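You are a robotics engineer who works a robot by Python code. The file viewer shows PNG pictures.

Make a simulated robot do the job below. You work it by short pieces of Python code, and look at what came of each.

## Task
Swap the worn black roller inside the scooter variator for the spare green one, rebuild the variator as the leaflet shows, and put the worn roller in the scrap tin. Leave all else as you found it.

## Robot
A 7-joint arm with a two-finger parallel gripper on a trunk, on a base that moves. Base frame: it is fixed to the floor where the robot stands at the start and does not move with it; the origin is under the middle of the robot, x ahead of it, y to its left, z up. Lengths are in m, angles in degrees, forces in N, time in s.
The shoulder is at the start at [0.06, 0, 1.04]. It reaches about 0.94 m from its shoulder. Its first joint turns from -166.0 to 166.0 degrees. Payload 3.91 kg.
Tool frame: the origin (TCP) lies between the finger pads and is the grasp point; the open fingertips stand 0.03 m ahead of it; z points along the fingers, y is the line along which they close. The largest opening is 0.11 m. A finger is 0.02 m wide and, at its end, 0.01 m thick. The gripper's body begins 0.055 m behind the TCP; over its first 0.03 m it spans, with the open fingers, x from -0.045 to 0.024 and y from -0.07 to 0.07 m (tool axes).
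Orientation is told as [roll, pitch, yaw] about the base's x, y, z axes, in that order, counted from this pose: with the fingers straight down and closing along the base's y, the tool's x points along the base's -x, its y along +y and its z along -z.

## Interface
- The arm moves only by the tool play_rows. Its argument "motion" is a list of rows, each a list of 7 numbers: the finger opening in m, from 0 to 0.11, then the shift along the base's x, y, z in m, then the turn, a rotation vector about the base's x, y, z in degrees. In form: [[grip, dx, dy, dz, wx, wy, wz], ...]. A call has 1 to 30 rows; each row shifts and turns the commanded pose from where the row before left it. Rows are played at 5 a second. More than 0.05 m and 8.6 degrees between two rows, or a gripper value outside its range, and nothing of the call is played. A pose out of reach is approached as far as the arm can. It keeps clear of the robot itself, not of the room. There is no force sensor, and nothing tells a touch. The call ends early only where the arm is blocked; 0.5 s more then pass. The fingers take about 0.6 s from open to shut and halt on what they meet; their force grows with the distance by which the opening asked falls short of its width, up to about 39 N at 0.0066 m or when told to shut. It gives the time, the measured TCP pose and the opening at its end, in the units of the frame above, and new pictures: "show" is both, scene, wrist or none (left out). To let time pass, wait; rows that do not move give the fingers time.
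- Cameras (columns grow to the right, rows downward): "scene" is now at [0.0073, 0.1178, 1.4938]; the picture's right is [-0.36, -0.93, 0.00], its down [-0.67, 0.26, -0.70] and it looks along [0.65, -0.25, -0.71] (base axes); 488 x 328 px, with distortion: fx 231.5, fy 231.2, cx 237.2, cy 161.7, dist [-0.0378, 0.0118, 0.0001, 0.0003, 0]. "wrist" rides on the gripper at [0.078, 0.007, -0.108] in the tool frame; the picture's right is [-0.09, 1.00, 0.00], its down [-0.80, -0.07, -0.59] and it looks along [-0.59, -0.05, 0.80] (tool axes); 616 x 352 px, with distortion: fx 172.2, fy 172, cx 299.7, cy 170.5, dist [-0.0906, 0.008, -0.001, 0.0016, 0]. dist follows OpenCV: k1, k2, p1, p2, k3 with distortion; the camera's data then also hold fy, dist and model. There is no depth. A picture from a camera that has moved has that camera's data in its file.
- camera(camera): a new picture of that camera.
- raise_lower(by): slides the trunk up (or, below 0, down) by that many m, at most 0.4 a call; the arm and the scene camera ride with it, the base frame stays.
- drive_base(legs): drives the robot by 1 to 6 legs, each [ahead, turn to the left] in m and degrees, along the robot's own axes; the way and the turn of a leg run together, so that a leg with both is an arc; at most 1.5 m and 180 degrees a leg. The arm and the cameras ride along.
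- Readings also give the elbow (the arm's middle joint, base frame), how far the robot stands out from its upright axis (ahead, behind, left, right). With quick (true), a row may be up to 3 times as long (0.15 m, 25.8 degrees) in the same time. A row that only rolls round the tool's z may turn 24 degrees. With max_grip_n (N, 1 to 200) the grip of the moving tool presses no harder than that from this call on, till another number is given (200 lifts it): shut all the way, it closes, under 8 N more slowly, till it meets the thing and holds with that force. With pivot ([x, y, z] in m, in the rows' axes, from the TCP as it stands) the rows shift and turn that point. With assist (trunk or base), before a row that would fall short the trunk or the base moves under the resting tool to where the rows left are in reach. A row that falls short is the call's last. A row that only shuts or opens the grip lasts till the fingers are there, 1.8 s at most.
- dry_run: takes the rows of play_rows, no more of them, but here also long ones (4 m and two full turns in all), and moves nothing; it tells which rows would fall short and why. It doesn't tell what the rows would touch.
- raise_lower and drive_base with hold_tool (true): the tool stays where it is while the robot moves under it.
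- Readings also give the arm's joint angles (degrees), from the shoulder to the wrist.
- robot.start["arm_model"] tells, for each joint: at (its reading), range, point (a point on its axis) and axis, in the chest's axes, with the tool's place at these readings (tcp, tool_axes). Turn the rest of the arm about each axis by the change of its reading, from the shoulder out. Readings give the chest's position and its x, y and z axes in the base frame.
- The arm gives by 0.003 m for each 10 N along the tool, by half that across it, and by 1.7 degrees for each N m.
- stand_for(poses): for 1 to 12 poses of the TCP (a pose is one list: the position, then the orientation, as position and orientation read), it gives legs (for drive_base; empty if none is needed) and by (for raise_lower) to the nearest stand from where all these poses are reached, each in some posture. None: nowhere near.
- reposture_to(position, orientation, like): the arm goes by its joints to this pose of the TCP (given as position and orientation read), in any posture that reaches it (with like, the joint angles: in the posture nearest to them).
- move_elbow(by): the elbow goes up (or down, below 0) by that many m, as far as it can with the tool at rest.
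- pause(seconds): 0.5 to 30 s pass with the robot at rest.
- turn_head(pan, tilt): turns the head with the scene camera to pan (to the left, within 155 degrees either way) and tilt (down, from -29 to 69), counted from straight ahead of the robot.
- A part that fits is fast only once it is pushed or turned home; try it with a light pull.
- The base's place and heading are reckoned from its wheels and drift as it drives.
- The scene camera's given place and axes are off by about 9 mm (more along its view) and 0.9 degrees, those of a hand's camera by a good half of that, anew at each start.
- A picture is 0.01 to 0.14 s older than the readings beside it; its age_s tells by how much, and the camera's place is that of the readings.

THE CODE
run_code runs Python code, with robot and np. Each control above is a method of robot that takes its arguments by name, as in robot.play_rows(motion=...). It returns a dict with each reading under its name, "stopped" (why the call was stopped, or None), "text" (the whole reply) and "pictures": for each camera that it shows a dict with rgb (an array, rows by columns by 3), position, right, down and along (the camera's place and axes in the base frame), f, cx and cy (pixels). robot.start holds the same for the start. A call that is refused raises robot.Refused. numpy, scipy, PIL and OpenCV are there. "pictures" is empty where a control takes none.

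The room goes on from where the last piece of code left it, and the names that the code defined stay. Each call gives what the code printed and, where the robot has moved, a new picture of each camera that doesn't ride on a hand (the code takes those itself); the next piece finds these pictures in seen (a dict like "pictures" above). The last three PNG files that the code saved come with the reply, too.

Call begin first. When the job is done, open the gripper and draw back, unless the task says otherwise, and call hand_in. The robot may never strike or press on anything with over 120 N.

Request:
begin()

```text
The code runs in /workdir/runs/start0.
t: 0.0
position: [0.2793, -0.218, 1.0748]
orientation: [0.1, 0.0, 0.0]
opening: 0.1098
joint angles: [22.6, -8.3, -20.4, 127.5, -3.3, 60.4, -41.1]
elbow: [0.036, -0.0055, 1.4198]
trunk travel left (down, up): [-0.485, 0.125]
robot x, y, heading: [0.0017, 0.0011, -0.0]
stands out: [0.335, 0.25, 0.258, 0.288]
chest position: [-0.0003, 0.0003, 1.0396]
chest axes: [[1.0, 0.0, 0.0], [0.0, 1.0, 0.0], [0.0, 0.0, 1.0]]
head pan, tilt: [-21.0, 45.6]
at 0 s; pictures: scene
```

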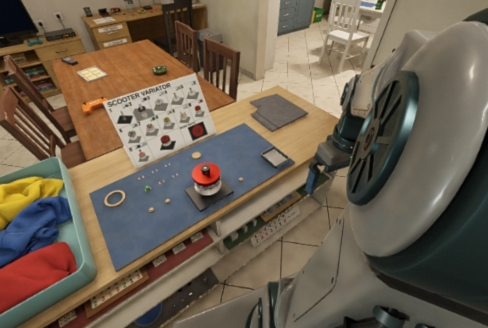

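```python
from PIL import Image
import cv2, json
for k,v in robot.start.items():
    if k!='pictures': print(k, v)
def save(p,name,scale=2,crop=None):
    im=Image.fromarray(p['rgb'])
    if crop: im=im.crop(crop)
    im=im.resize((int(im.width*scale),int(im.height*scale)),Image.LANCZOS); im.save(name)
s=robot.camera(camera='scene'); w=robot.camera(camera='wrist')
print({k:v for k,v in s['pictures']['scene'].items() if k!='rgb'})
print({k:v for k,v in w['pictures']['wrist'].items() if k!='rgb'})
save(s['pictures']['scene'],'s.png',5,(70,60,330,280)); save(w['pictures']['wrist'],'w.png',2)
```

```text
stopped None
text t: 0.0
position: [0.2793, -0.218, 1.0748]
orientation: [0.1, 0.0, 0.0]
opening: 0.1098
joint angles: [22.6, -8.3, -20.4, 127.5, -3.3, 60.4, -41.1]
elbow: [0.036, -0.0055, 1.4198]
trunk travel left (down, up): [-0.485, 0.125]
robot x, y, heading: [0.0017, 0.0011, -0.0]
stands out: [0.335, 0.25, 0.258, 0.288]
chest position: [-0.0003, 0.0003, 1.0396]
chest axes: [[1.0, 0.0, 0.0], [0.0, 1.0, 0.0], [0.0, 0.0, 1.0]]
head pan, tilt: [-21.0, 45.6]
t 0.0
position [0.2793, -0.218, 1.0748]
orientation [0.1, 0.0, 0.0]
opening 0.1098
joint angles [22.6, -8.3, -20.4, 127.5, -3.3, 60.4, -41.1]
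elbow [0.036, -0.0055, 1.4198]
trunk travel left (down, up) [-0.485, 0.125]
robot x, y, heading [0.0017, 0.0011, -0.0]
stands out [0.335, 0.25, 0.258, 0.288]
chest position [-0.0003, 0.0003, 1.0396]
chest axes [[1.0, 0.0, 0.0], [0.0, 1.0, 0.0], [0.0, 0.0, 1.0]]
head pan, tilt [-21.0, 45.6]
arm_model {'at': [22.55, -8.35, -20.38, 127.49, -3.33, 60.38, -41.08], 'range': [[-164.0, 164.0], [-84.0, 118.0], [-147.0, 147.0], [2.0, 147.0], [-164.0, 164.0], [-115.0, 115.0], [-172.0, 172.0]], 'point': [[0.06, 0.0, -0.1599], [0.06, 0.0, 0.0001], [0.0447, 0.0063, 0.1129], [0.0364, -0.0045, 0.3812], [0.1224, -0.0824, 0.3586], [0.2783, -0.2183, 0.241], [0.2783, -0.2183, 0.171]], 'axis': [[0.0, 0.0, -1.0], [0.3836, 0.9235, 0.0], [-0.1341, 0.0557, 0.9894], [0.6777, 0.7336, 0.0506], [0.6553, -0.5713, -0.4942], [0.6572, 0.7537, 0.0], [0.0, 0.0, -1.0]], 'slides': [False, False, False, False, False, False, False], 'tcp': [0.2784, -0.2183, 0.036], 'tool_axes': [[-1.0, 0.0, 0.0], [0.0, 1.0, 0.0], [0.0, 0.0, -1.0]]}
{'position': array([0.0073, 0.1178, 1.4938]), 'right': array([-0.3589, -0.9334,  0.    ]), 'down': array([-0.6667,  0.2563, -0.6998]), 'along': array([ 0.6532, -0.2512, -0.7143]), 'f': 231.5, 'cx': 237.2, 'cy': 161.7, 'fy': 231.2, 'dist': array([-0.0378,  0.0118,  0.0001,  0.0003,  0.    ]), 'model': 'radial', 'age_s': 0.027}
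{'position': array([ 0.2015, -0.2105,  1.1834]), 'right': array([8.680e-02, 9.962e-01, 5.000e-04]), 'down': array([ 0.8007, -0.0701,  0.595 ]), 'along': array([ 0.5928, -0.0513, -0.8037]), 'f': 172.2, 'cx': 299.7, 'cy': 170.5, 'fy': 172.0, 'dist': array([-0.0906,  0.008 , -0.001 ,  0.0016,  0.    ]), 'model': 'radial', 'age_s': 0.045}
at 0 s; pictures: s.png, w.png
```

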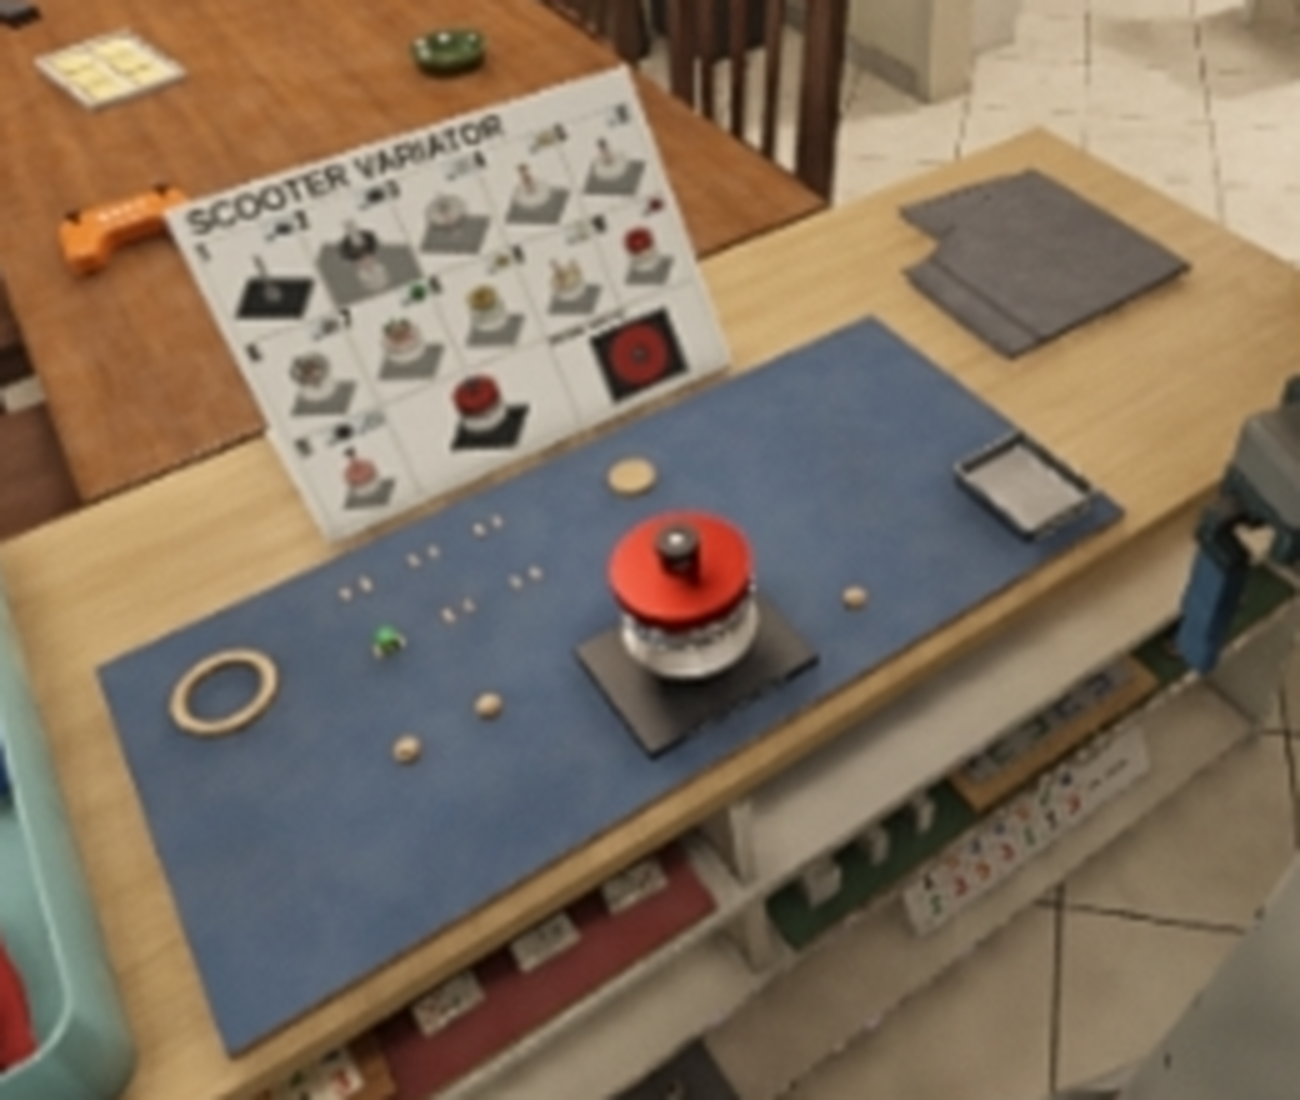

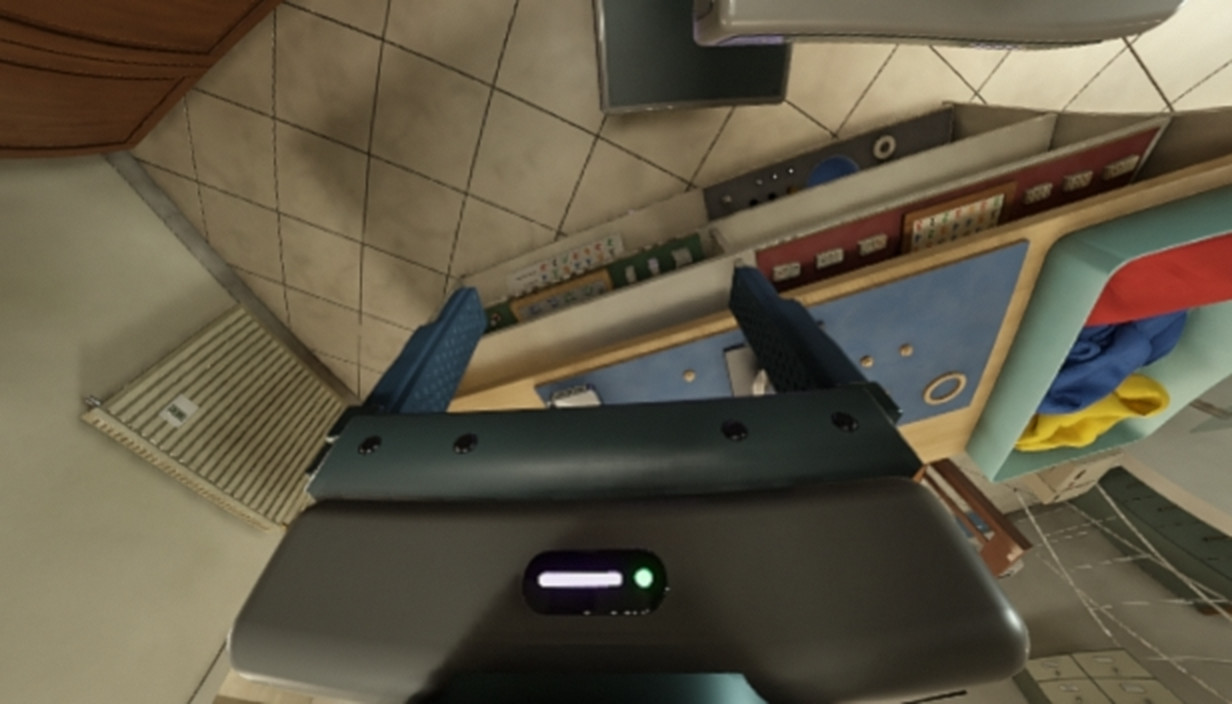

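```python
from scipy.spatial.transform import Rotation as Rot
np.set_printoptions(precision=4,suppress=True)
def K(p): return np.array([[p['f'],0,p['cx']],[0,p['fy'],p['cy']],[0,0,1.]])
def Rc(p):
    M=np.array([p['right'],p['down'],p['along']]).T
    u,_,vt=np.linalg.svd(M); return u@vt
def ray(p,uv):
    n=cv2.undistortPointsIter(np.array([[uv]],float),K(p),np.array(p['dist'],float),None,None,(3,100,1e-9))[0,0]
    d=Rc(p)@np.array([n[0],n[1],1]); return np.array(p['position'],float),d/np.linalg.norm(d)
def onz(p,uv,z):
    o,d=ray(p,uv); return o+d*(z-o[2])/d[2]
def proj(p,X):
    X=np.atleast_2d(np.array(X,float)); c=(X-p['position'])@Rc(p)
    return cv2.projectPoints(c,np.zeros(3),np.zeros(3),K(p),np.array(p['dist'],float))[0][:,0]
def tri(obs):
    A=np.zeros((3,3));b=np.zeros(3);rs=[ray(p,uv) for p,uv in obs]
    for o,d in rs:
        M=np.eye(3)-np.outer(d,d);A+=M;b+=M@o
    X=np.linalg.solve(A,b)
    return X,[round(float(np.linalg.norm(np.cross(X-o,d))),4) for o,d in rs]
S0=s['pictures']['scene'];W0=w['pictures']['wrist']
f=lambda x,y:(70+x/5-.4,60+y/5-.4); g=lambda x,y:(x/2-.25,y/2-.25)
for a,b in [((853,597),(689,375)),((487,705),(867,360)),((405,748),(906,350)),((223,690),(944,388)),((232,1055),(1028,240)),((1124,514),(535,385))]:
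    print(tri([(S0,f(*a)),(W0,g(*b))]))
```

```text
(array([ 0.557 , -0.1059,  0.796 ]), [0.0039, 0.0039])
(array([0.5653, 0.1827, 0.7844]), [0.0034, 0.0034])
(array([0.5504, 0.2446, 0.7838]), [0.0043, 0.0043])
(array([0.6499, 0.3682, 0.7841]), [0.0032, 0.0032])
(array([0.3746, 0.3723, 0.7727]), [0.0059, 0.0059])
(array([ 0.5333, -0.3323,  0.8255]), [0.0012, 0.0012])
at 0 s; pictures: none, as the robot has not moved
```

```python
for n,a in dict(matFL=(232,1055),matFR=(1124,514),matBR=(872,317),matBL=(98,668),leafL=(330,543),leafR=(733,372),plF=(655,755),plL=(577,655),plR=(818,660),tin=(1025,490),green=(388,643),disc=(631,477)).items():
    print(n,onz(S0,f(*a),0.785))
R0=np.diag([-1.,1,-1])
def Rof(o): return Rot.from_euler('xyz',o,degrees=True).as_matrix()@R0
def Oof(R): return Rot.from_matrix(R@R0.T).as_euler('xyz',degrees=True)
st=dict(p=np.array(robot.start['position']),R=Rof(robot.start['orientation']),g=0.11,r=robot.start)
def rows_to(p,R,g,p0,Rs,step=0.04,ang=7.5):
    d=np.array(p,float)-p0; rv=Rot.from_matrix(R@Rs.T).as_rotvec(degrees=True)
    n=max(1,int(np.ceil(max(np.linalg.norm(d)/step,np.linalg.norm(rv)/ang)-1e-9)))
    return [[g,*(d/n),*(rv/n)] for _ in range(n)]
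def rep(r):
    print('t',r['t'],'pos',r['position'],'ori',r['orientation'],'open',r['opening'],'stopped',r['stopped'])
def play(rows,v=True,**k):
    for i in range(0,len(rows),30):
        ch=[[float(x) for x in q] for q in rows[i:i+30]]
        r=robot.play_rows(motion=ch,**k); st['r']=r
        for q in ch:
            st['p']=st['p']+np.array(q[1:4]); st['R']=Rot.from_rotvec(q[4:7],degrees=True).as_matrix()@st['R']; st['g']=q[0]
        if r['stopped']:
            print(r['text']); st['p']=np.array(r['position']); st['R']=Rof(r['orientation']); break
    if v: rep(r)
    return r
def go(p=None,o=None,g=None,step=0.04,ang=7.5,v=True,**k):
    p=st['p'] if p is None else p; R=st['R'] if o is None else (Rof(o) if np.ndim(o)==1 else o); g=st['g'] if g is None else g
    return play(rows_to(p,R,g,st['p'],st['R'],step,ang),v,**k)
def dry(p,o):
    R=Rof(o) if np.ndim(o)==1 else o
    print(robot.dry_run(motion=[[float(x) for x in q] for q in rows_to(p,R,st['g'],st['p'],st['R'],0.1,20)])['text'])
def wr(): return robot.camera(camera='wrist')['pictures']['wrist']
def sc(): return robot.camera(camera='scene')['pictures']['scene']
def savew(p,name,scale=2,crop=None):
    im=Image.fromarray(p['rgb'])
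    if crop: im=im.crop(crop)
    im=im.resize((int(im.width*scale),int(im.height*scale)),Image.LANCZOS).rotate(180); im.save(name)
dry([0.55,0.05,1.08],[0,-30,14])
print(Rof([0,-30,14]))
```

```text
matFL [0.3619 0.3667 0.785 ]
matFR [ 0.5637 -0.3586  0.785 ]
matBR [ 0.9029 -0.264   0.785 ]
matBL [0.7011 0.4586 0.785 ]
leafL [0.773  0.2807 0.785 ]
leafR [ 0.8683 -0.1039  0.785 ]
plF [0.4746 0.0777 0.785 ]
plL [0.5825 0.1107 0.785 ]
plR [ 0.512 -0.06   0.785]
tin [ 0.6203 -0.2929  0.785 ]
green [0.6463 0.2458 0.785 ]
disc [0.7598 0.0244 0.785 ]
every row is in reach
[[-0.8403 -0.2419  0.4851]
 [-0.2095  0.9703  0.121 ]
 [-0.5     0.     -0.866 ]]
at 0 s; pictures: scene
```

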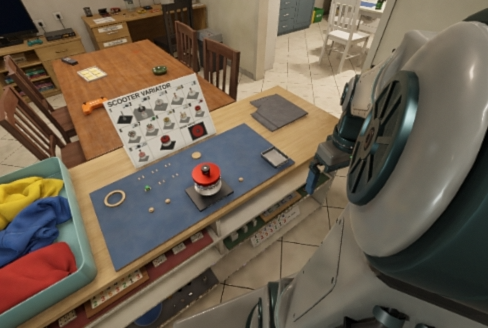

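```python
L=onz(S0,f(330,543),0.785);Rr=onz(S0,f(733,372),0.785);e=(Rr-L)/np.linalg.norm(Rr-L)
for P,a in((L,(165,210)),(Rr,(627,67))):
    o,d=ray(S0,f(*a)); t=np.dot(P-o,e)/np.dot(d,e); print(o+t*d)
go([0.50,0.0,1.10],[0,-30,15])
W1=wr(); savew(W1,'w.png',2)
```

```text
[1.0753 0.3557 0.9501]
[ 1.0168 -0.0671  1.0348]
t 2.2 pos [0.5001, -0.001, 1.1039] ori [-0.4, -29.9, 15.2] open 0.1098 stopped None
at 2 s; pictures: scene, w.png
```

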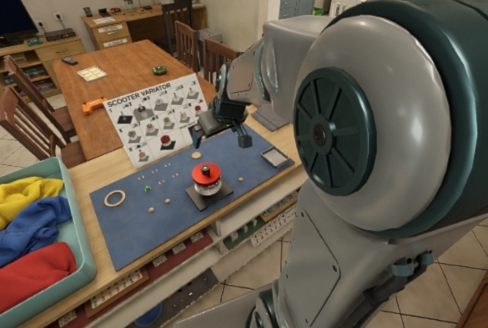

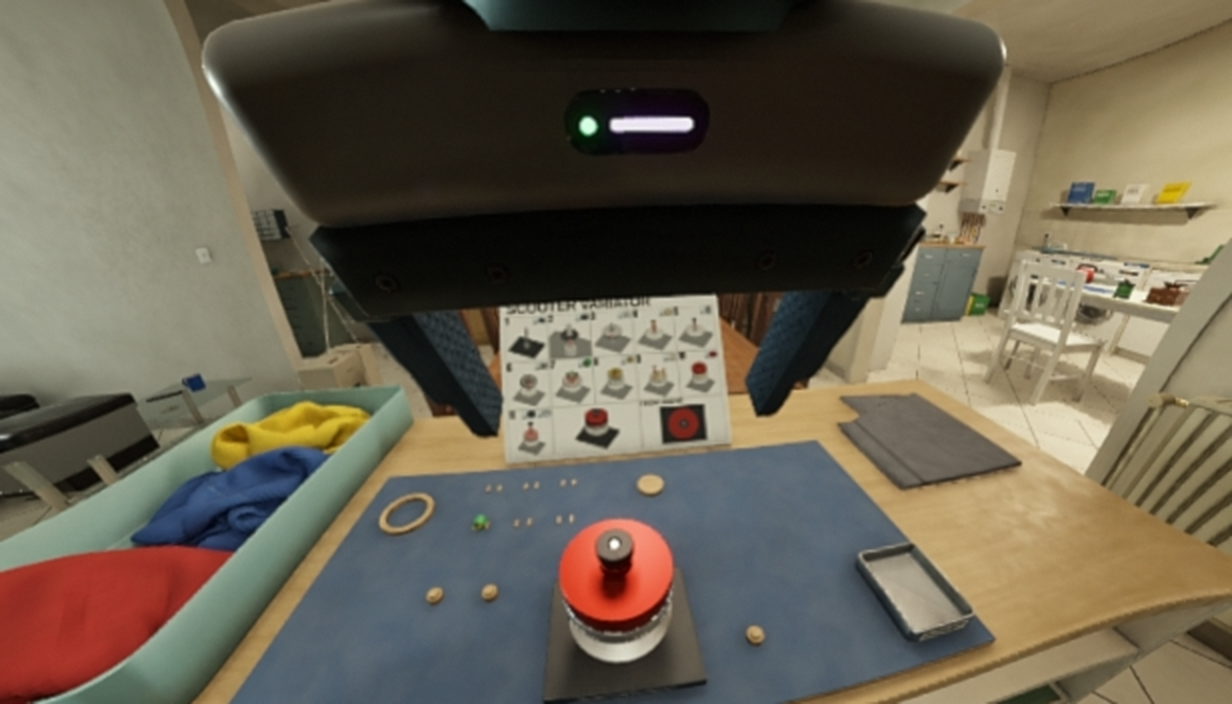

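```python
h=lambda x,y,s=2,c=(0,0,616,352):(c[2]-x/s-.5,c[3]-y/s-.5)
f=lambda x,y:(70+x/5-.5,60+y/5-.5)
for n,a,b in [('top',(677,540),(614,545)),('leafBL',(330,543),(506,464)),('leafBR',(733,372),(732,445)),('leafTR',(627,67),(716,295)),('green',(388,641),(480,521)),('peg',(853,597),(755,634)),('matBR',(872,317),(817,441)),('matBL',(98,668),(388,477)),('matFR',(1124,514),(995,639)),('ring',(223,690),(407,513)),('disc',(631,477),(650,484))]:
    print(n,tri([(S0,f(*a)),(W1,h(*b))]))
dry([0.76,0.08,1.0],[0,-40,15])
```

```text
top (array([0.552 , 0.0292, 0.9194]), [0.0046, 0.0046])
leafBL (array([0.7839, 0.2831, 0.7772]), [0.0012, 0.0012])
leafBR (array([ 0.7652, -0.077 ,  0.8708]), [0.0002, 0.0002])
leafTR (array([ 1.0622, -0.0667,  1.0095]), [0.0098, 0.0098])
green (array([0.6518, 0.2467, 0.7892]), [0.005, 0.005])
peg (array([ 0.5857, -0.1091,  0.7589]), [0.0079, 0.0079])
matBR (array([ 0.8665, -0.2363,  0.8146]), [0.011, 0.011])
matBL (array([0.7092, 0.4619, 0.7817]), [0.0029, 0.0029])
matFR (array([ 0.6416, -0.4241,  0.6843]), [0.0019, 0.0019])
ring (array([0.6512, 0.37  , 0.7818]), [0.0021, 0.0021])
disc (array([0.7297, 0.0289, 0.8185]), [0.0032, 0.0032])
every row is in reach
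at 2 s; pictures: scene
```

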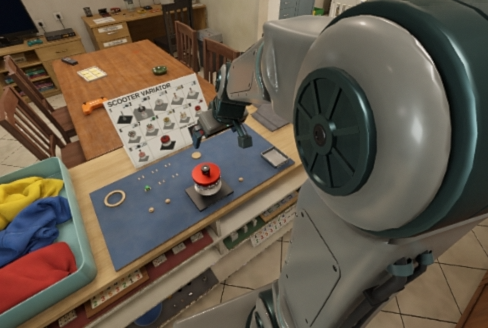

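```python
go([0.70,0.07,1.03],[0,-35,15])
W2=wr(); savew(W2,'w.png',2); savew(W2,'w2.png',5,(170,30,430,210))
```

```text
t 4.0 pos [0.7012, 0.0696, 1.0293] ori [-0.1, -34.9, 15.2] open 0.1098 stopped None
at 4 s; pictures: scene, w.png, w2.png
```

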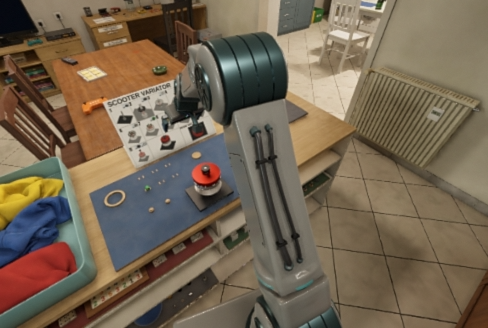

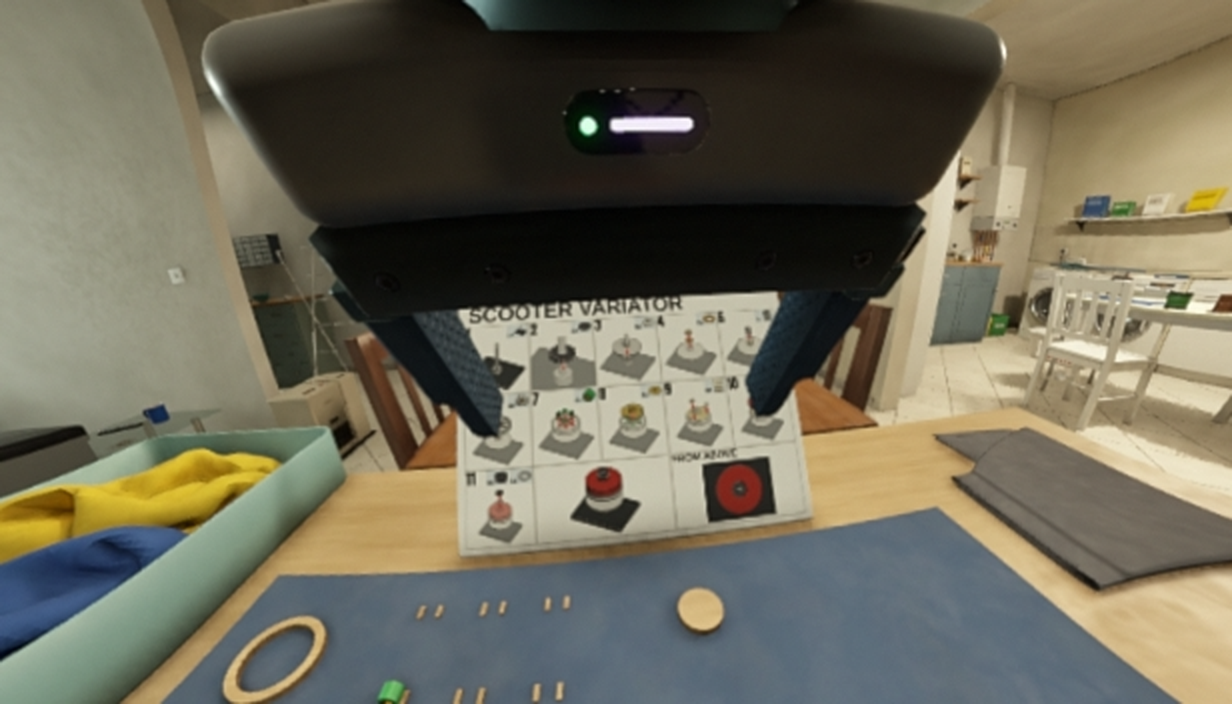

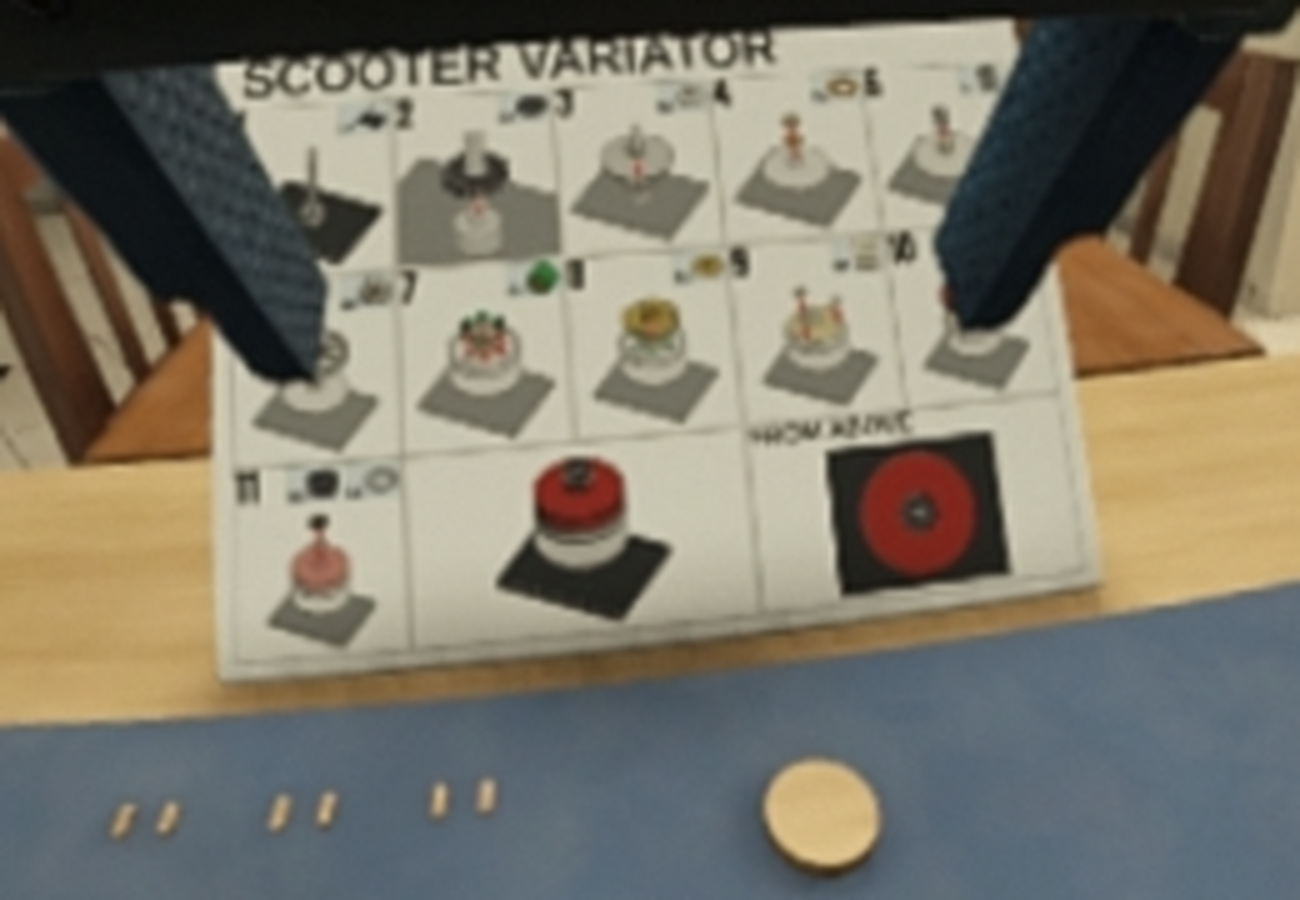

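```python
c2=(170,30,430,210)
pts=[('BL',(330,543),(506,464),(220,682)),('BR',(733,372),(732,445),(1101,583)),('red',(638,355),(683,424),(918,512)),('g7',(417,291),(587,363),(542,277)),('s4',(545,138),(663,315),(843,87)),('s2',(374,197),(584,319),(529,105)),('disc',(631,477),(650,484),(822,812))]
for n,a,b,c in pts:
    print(n,tri([(S0,f(*a)),(W1,h(*b)),(W2,h(*c,5,c2))]),tri([(W1,h(*b)),(W2,h(*c,5,c2))]))
```

```text
BL (array([0.7954, 0.2878, 0.7707]), [0.005, 0.0029, 0.0062]) (array([0.823 , 0.3132, 0.7429]), [0.0011, 0.0011])
BR (array([ 0.9424, -0.1083,  0.7363]), [0.0153, 0.0077, 0.0084]) (array([ 0.9464, -0.1021,  0.7388]), [0.0024, 0.0024])
red (array([ 0.8865, -0.008 ,  0.821 ]), [0.0094, 0.0029, 0.0095]) (array([ 0.9363, -0.0059,  0.7861]), [0.0018, 0.0018])
g7 (array([0.8985, 0.1598, 0.9245]), [0.0024, 0.0034, 0.0012]) (array([1.5367, 0.3917, 0.6297]), [0.0013, 0.0013])
s4 (array([0.9828, 0.0306, 0.9909]), [0.0132, 0.0094, 0.0039]) (array([0.9456, 0.0344, 0.9961]), [0.001, 0.001])
s2 (array([0.9466, 0.1743, 0.9894]), [0.0043, 0.004, 0.0014]) (array([0.8899, 0.1555, 1.0027]), [0.0002, 0.0002])
disc (array([0.7771, 0.0322, 0.7772]), [0.0106, 0.0039, 0.0076]) (array([0.7932, 0.0377, 0.7627]), [0.0009, 0.0009])
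at 4 s; pictures: none, as the robot has not moved
```

```python
go([0.76,0.17,1.03],[0,-45,15]); W3=wr()
go([0.79,0.05,1.03],[0,-45,15]); W4=wr()
c3=(150,0,470,210)
savew(W3,'w.png',4,c3); savew(W4,'w2.png',4,c3)
```

```text
t 5.0 pos [0.7612, 0.1707, 1.0315] ori [0.1, -44.9, 14.7] open 0.1098 stopped None
t 6.3 pos [0.7877, 0.05, 1.0307] ori [0.3, -45.1, 14.6] open 0.1098 stopped None
at 6 s; pictures: scene, w.png, w2.png
```

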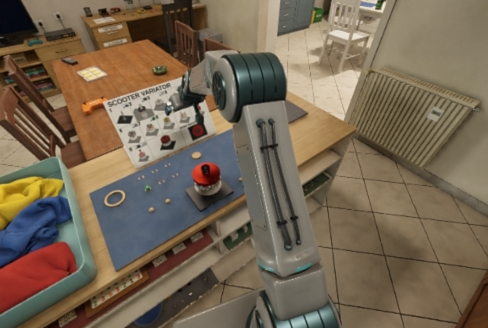

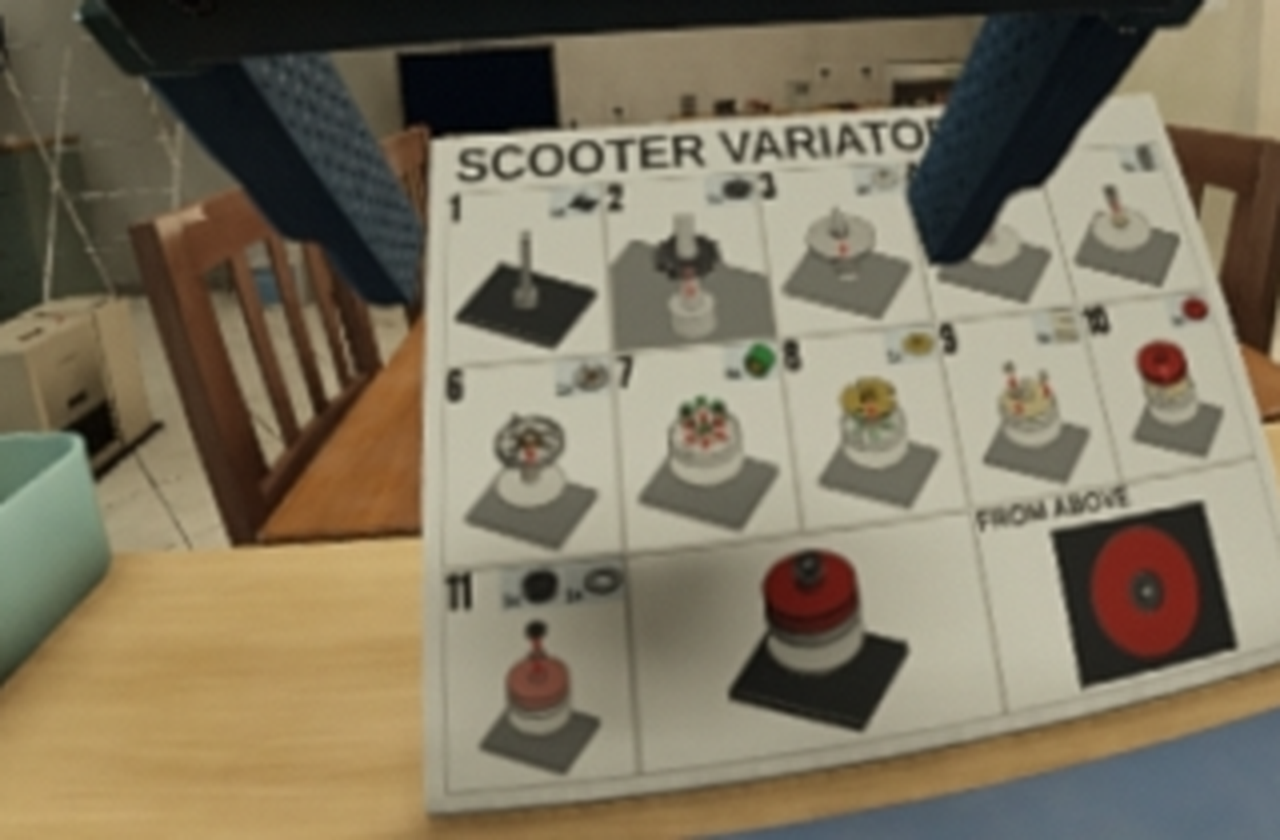

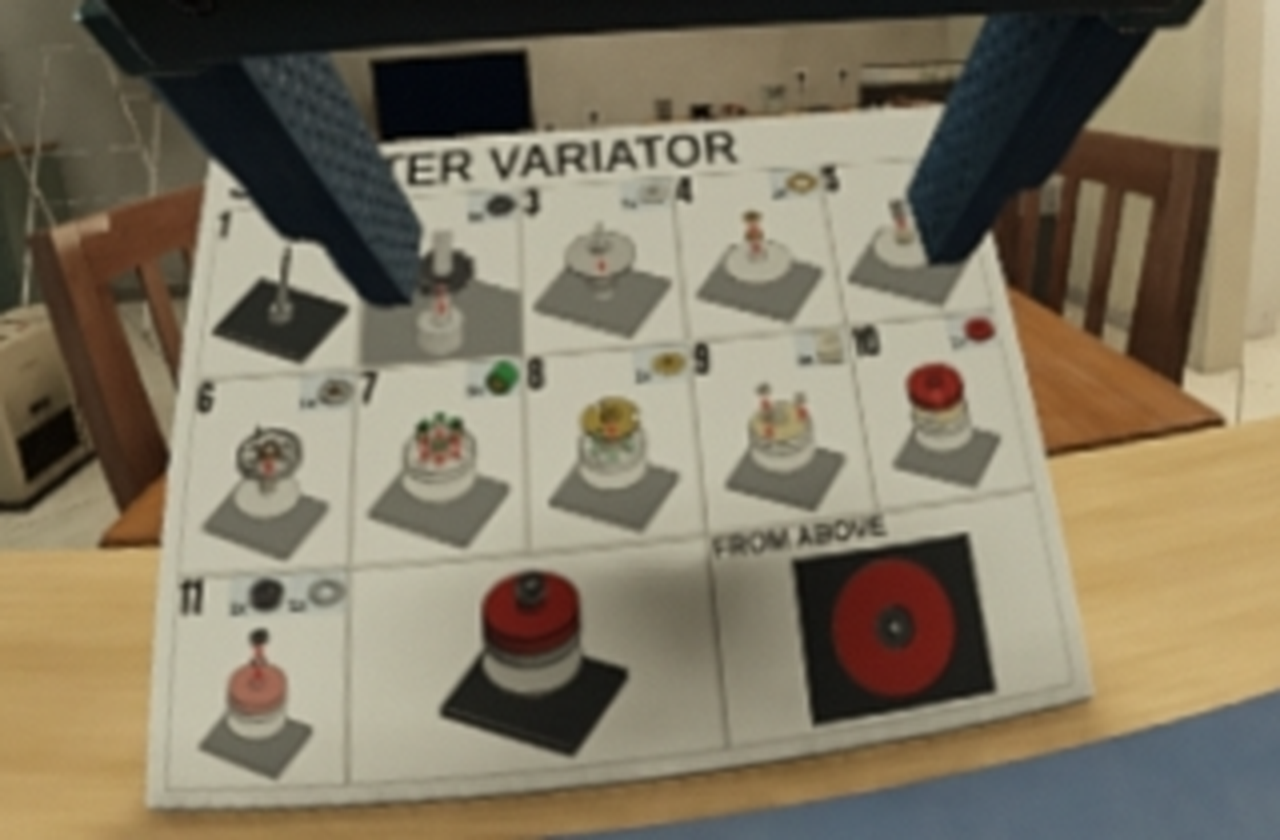

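```python
P=[]
for n,a,b in [('BL',(428,812),(147,806)),('red',(1146,590),(896,627)),('g7',(759,358),(502,377)),('s2',(737,187),(499,205)),('s10',(1195,308),(979,328)),('s8',(917,344),(668,363)),('nut',(540,586),(266,595)),('TL',(432,140),(211,162)),('s3',(843,248),(601,266))]:
    X,e=tri([(W3,h(*a,4,c3)),(W4,h(*b,4,c3))]); P.append(X); print(n,X,e)
P=np.array(P); c=P.mean(0); n=np.linalg.svd(P-c)[2][2]; n*=np.sign(n[2]); print(c,n,(P-c)@n)
LC,LN=c,n
print('dist tcp',(st['p']-c)@n)
```

```text
BL [0.8118 0.3011 0.7588] [0.0017, 0.0017]
red [ 0.9299 -0.0069  0.7911] [0.0012, 0.0012]
g7 [0.9389 0.1747 0.9053] [0.0014, 0.0014]
s2 [0.9777 0.1861 0.9809] [0.0014, 0.0014]
s10 [ 1.0083 -0.0553  0.9031] [0.0004, 0.0004]
s8 [0.9625 0.0986 0.9034] [0.0008, 0.0008]
nut [0.8661 0.2651 0.83  ] [0.0015, 0.0015]
TL [0.9509 0.34   1.0138] [0.0024, 0.0024]
s3 [0.9768 0.1333 0.9484] [0.0012, 0.0012]
[0.9359 0.1596 0.8927] [-0.8326 -0.2621  0.488 ] [ 0.0009 -0.001  -0.0004  0.0012  0.0011 -0.001  -0.0002 -0.0007 -0.0001]
dist tcp 0.2171665678654005
at 6 s; pictures: none, as the robot has not moved
```

```python
tgt=np.array([0.975,0.07,0.905])+LN*0.08+np.array([0.01,0,0.02]); print(tgt,(tgt-LC)@LN)
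dry(tgt,[0,-60,17])
```

```text
[0.9184 0.049  0.964 ] 0.07833403307197703
every row is in reach
at 6 s; pictures: scene
```

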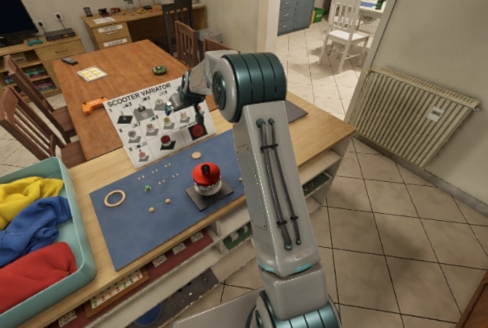

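```python
go(tgt,[0,-60,17],step=0.03); W5=wr()
eu=np.cross([0,0,1.],LN); eu/=np.linalg.norm(eu); ev=np.cross(eu,LN); print(eu,ev)
def rect(p,c,u,v,wd,ht,res,name=None):
    a=np.arange(-wd/2,wd/2,res);b=np.arange(-ht/2,ht/2,res);A,B=np.meshgrid(a,b)
    X=np.array(c)+A[...,None]*np.array(u)+B[...,None]*np.array(v)
    cc=(X.reshape(-1,3)-p['position'])@Rc(p); x=cc[:,0]/cc[:,2];y=cc[:,1]/cc[:,2];r2=x*x+y*y;k1,k2,p1,p2,k3=p['dist']
    rad=1+k1*r2+k2*r2*r2+k3*r2**3
    U=(x*rad+2*p1*x*y+p2*(r2+2*x*x))*p['f']+p['cx'];V=(y*rad+p1*(r2+2*y*y)+2*p2*x*y)*p['fy']+p['cy']
    im=cv2.remap(p['rgb'],U.reshape(A.shape).astype('f4'),V.reshape(A.shape).astype('f4'),cv2.INTER_LANCZOS4)
    if name: Image.fromarray(im).save(name)
    return im
savew(W5,'w.png',2)
rect(W5,np.array([0.975,0.05,0.89]),eu,ev,0.30,0.2,0.00022,'w2.png');
```

```text
t 7.8 pos [0.9148, 0.0488, 0.9674] ori [0.3, -59.9, 16.5] open 0.1098 stopped None
[ 0.3003 -0.9539  0.    ] [-0.4655 -0.1465 -0.8728]
at 8 s; pictures: scene, w.png, w2.png
```

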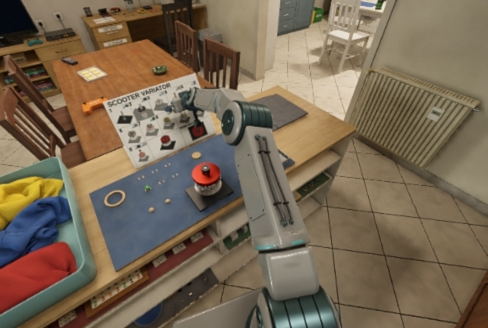

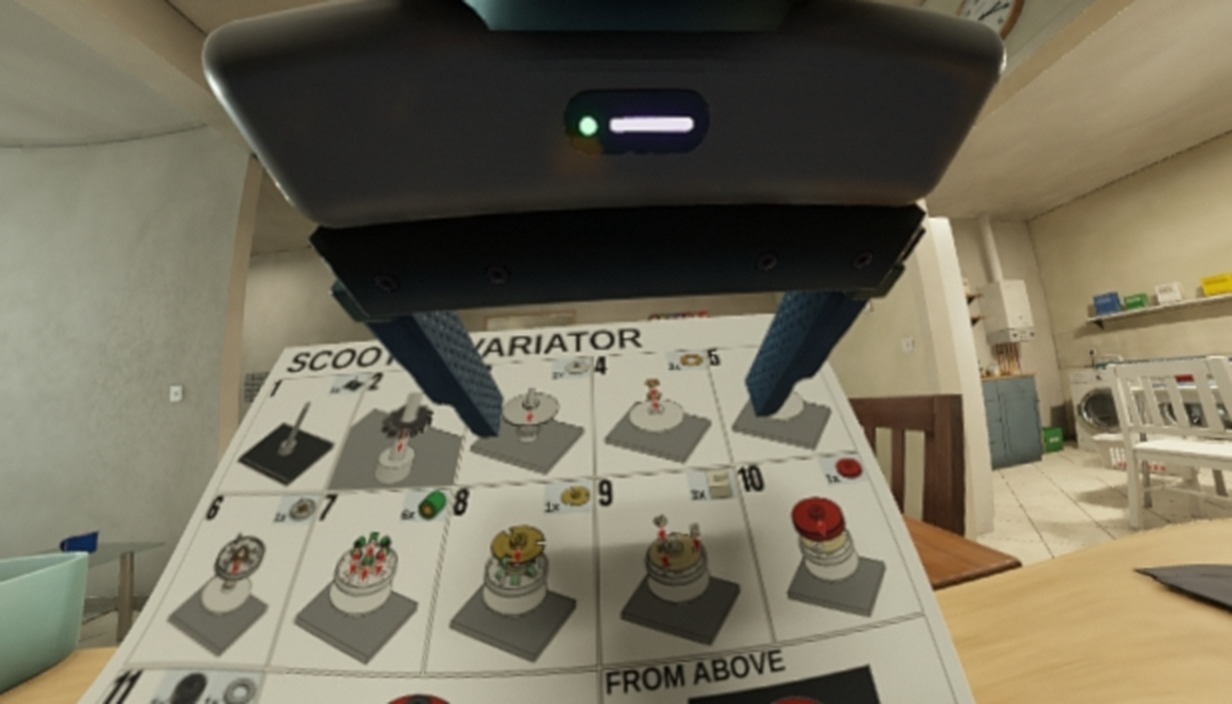

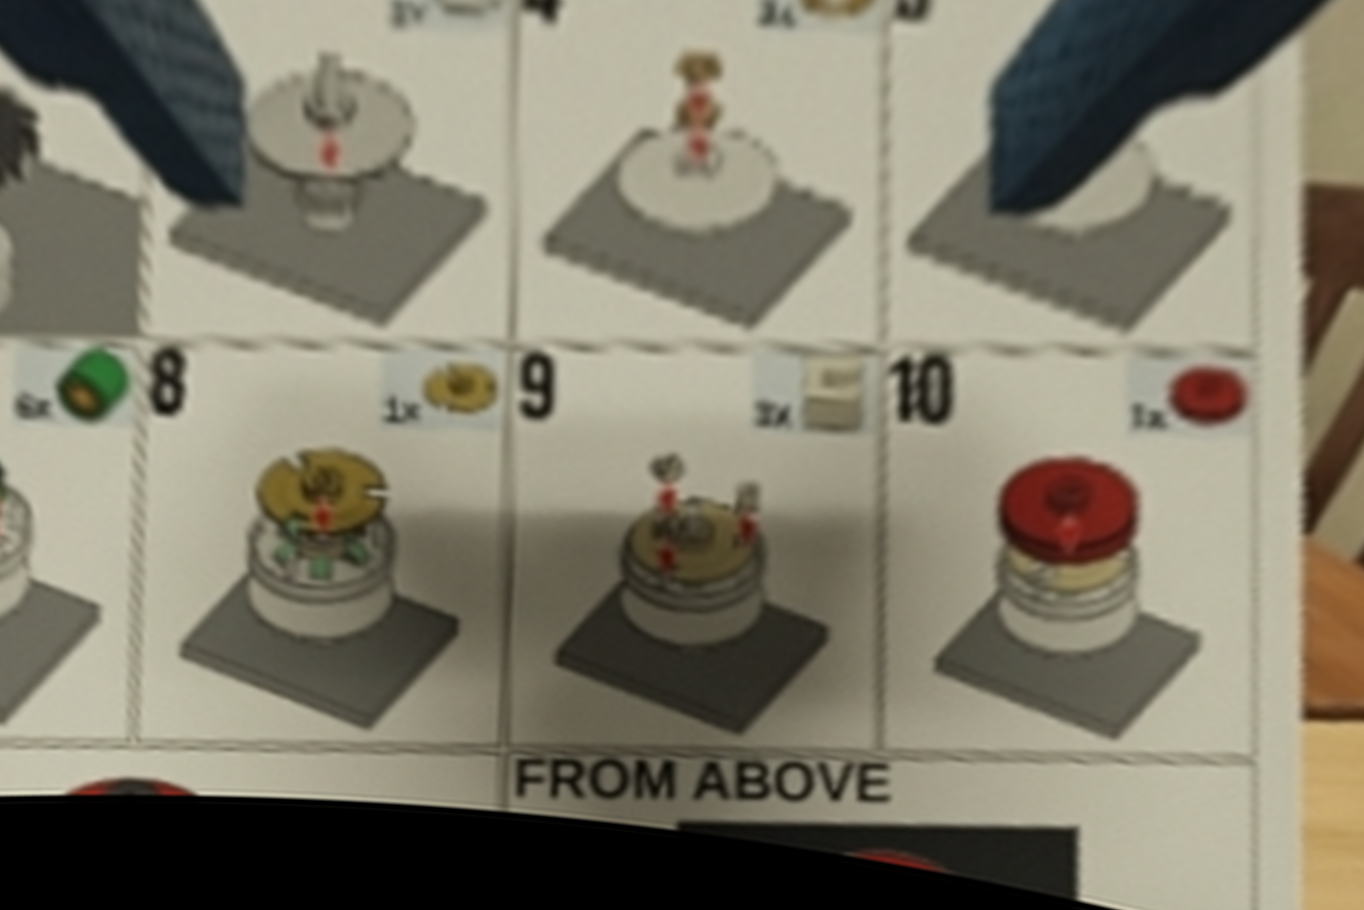

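```python
go(st['p']-eu*0.15+LN*-0.01,step=0.03); W6=wr()
rect(W6,np.array([0.975,0.05,0.89])-eu*0.15-ev*0.03,eu,ev,0.28,0.21,0.00022,'w.png');
go(st['p']+ev*0.085-eu*0.03,step=0.03); W7=wr()
rect(W7,np.array([0.975,0.05,0.89])-eu*0.15+ev*0.07,eu,ev,0.28,0.21,0.00022,'w2.png');
```

```text
t 9.4 pos [0.8809, 0.1939, 0.961] ori [0.3, -59.9, 16.6] open 0.1098 stopped None
t 10.7 pos [0.8325, 0.2074, 0.8856] ori [0.3, -59.9, 16.6] open 0.1098 stopped None
at 11 s; pictures: scene, w.png, w2.png
```

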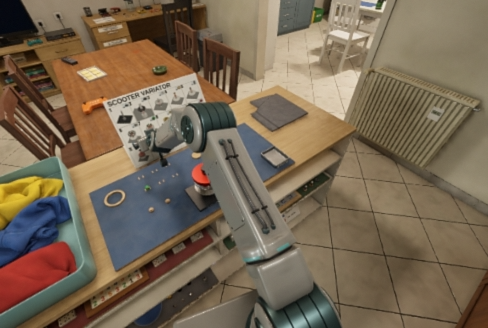

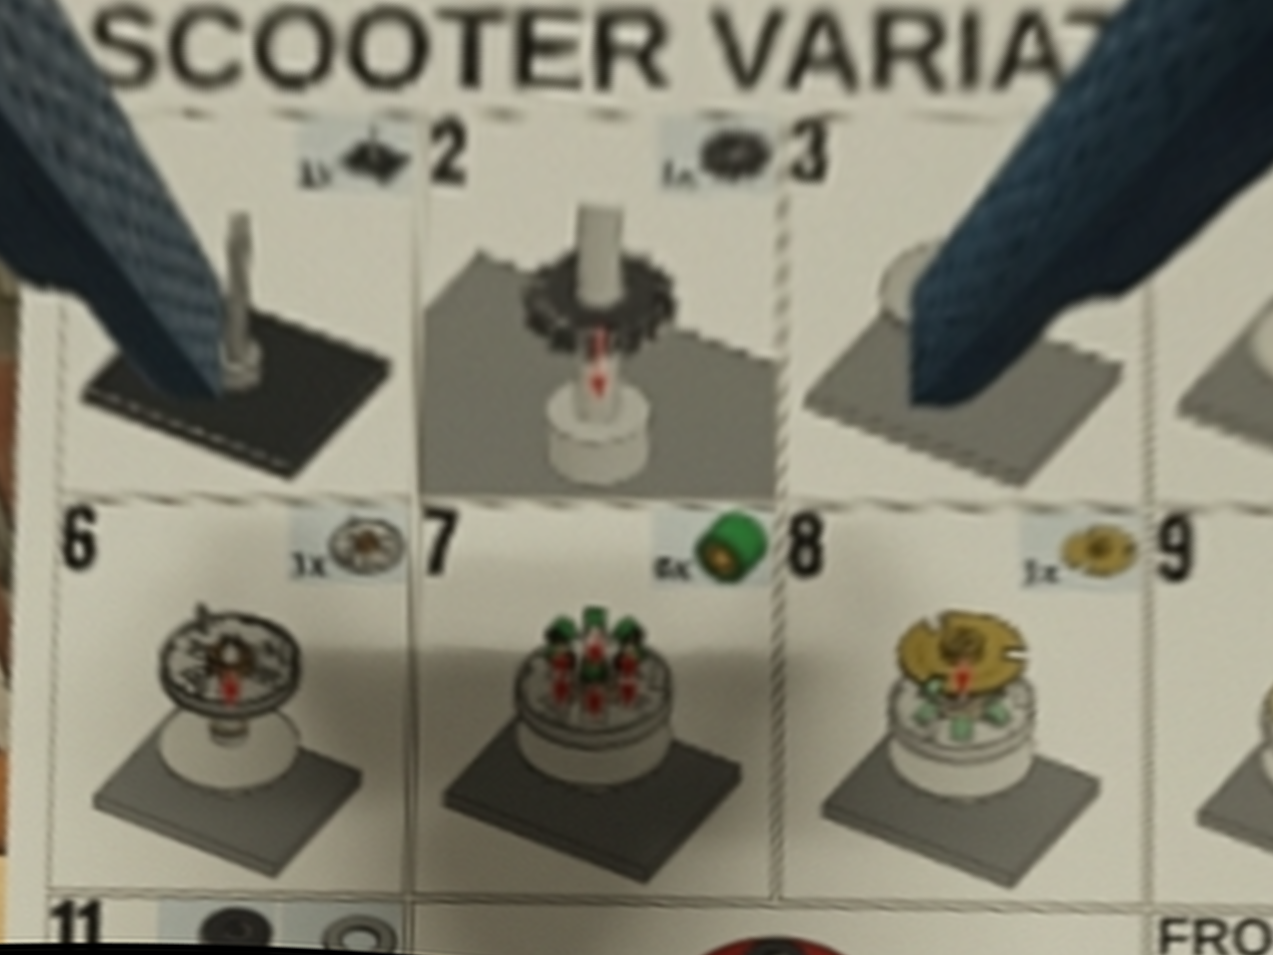

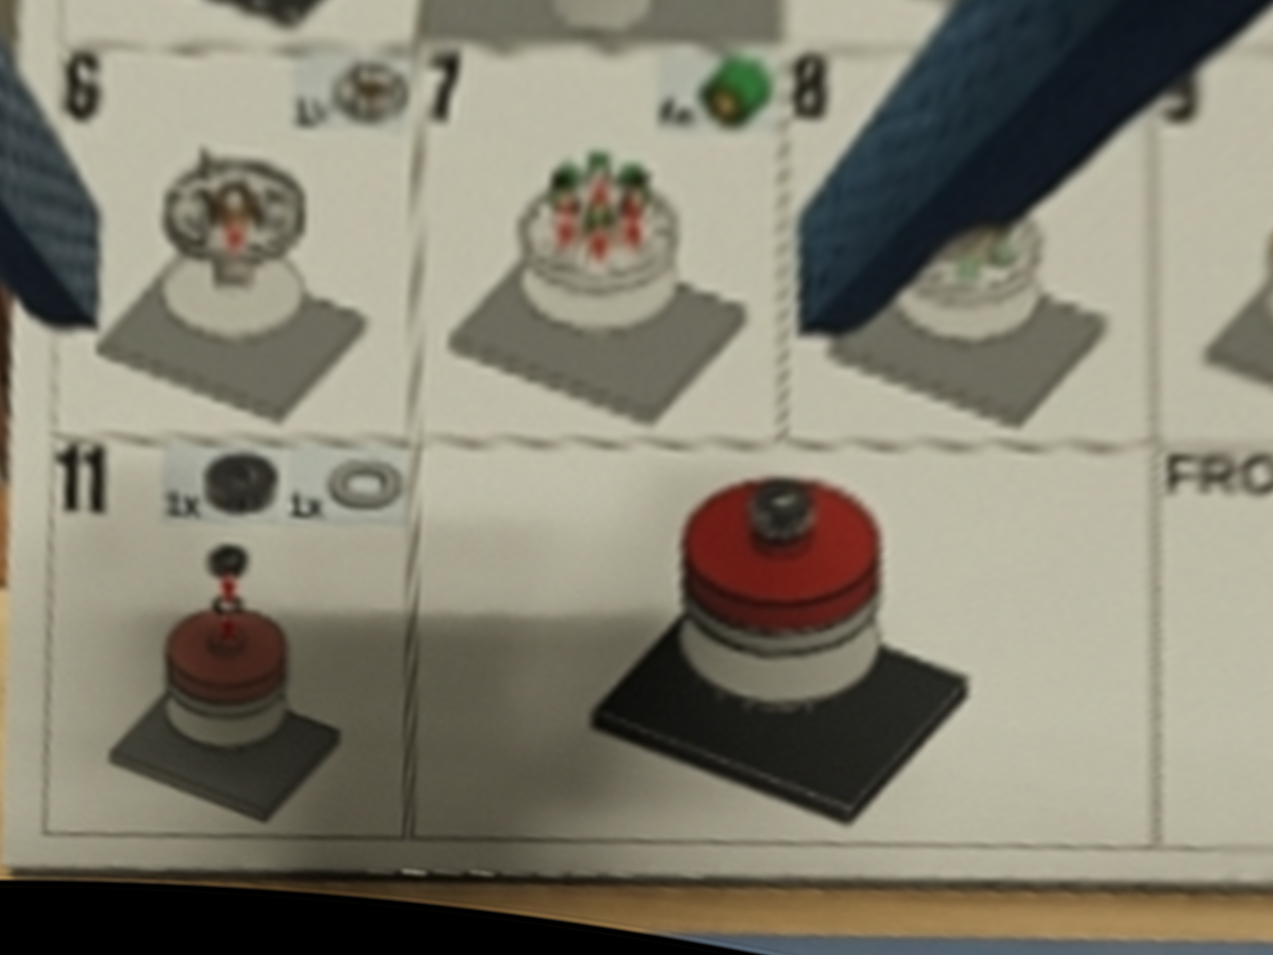

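```python
go([0.78,0.17,1.03],[0,-45,15])
go([0.60,0.05,1.02],[0,0,15]); V=[wr()]
savew(V[-1],'w.png',2)
go([0.56,0.03,0.98],[0,0,15]); V.append(wr())
savew(V[-1],'w2.png',2)
print(st['r']['text'])
```

```text
t 12.0 pos [0.7806, 0.1689, 1.0315] ori [0.0, -45.1, 15.1] open 0.1098 stopped None
t 13.6 pos [0.6006, 0.0473, 1.0181] ori [-0.2, -0.1, 15.2] open 0.1098 stopped None
t 14.4 pos [0.5596, 0.0282, 0.9795] ori [-0.2, 0.0, 15.3] open 0.1098 stopped None
t: 14.4
position: [0.5596, 0.0282, 0.9795]
orientation: [-0.2, 0.0, 15.3]
opening: 0.1098
joint angles: [-20.3, 27.2, -22.1, 101.4, 12.2, 53.8, -22.1]
elbow: [0.2586, 0.0561, 1.3602]
joints allow a turn about the tool's z of: [230.0, -210.0]
trunk travel left (down, up): [-0.485, 0.125]
robot x, y, heading: [0.0017, 0.0011, -0.0]
stands out: [0.609, 0.25, 0.258, 0.258]
chest position: [-0.0012, -0.0001, 1.0406]
chest axes: [[1.0, 0.0, 0.0001], [0.0, 1.0, 0.0], [-0.0001, 0.0, 1.0]]
head pan, tilt: [-21.0, 45.6]
at 14 s; pictures: scene, w.png, w2.png
```

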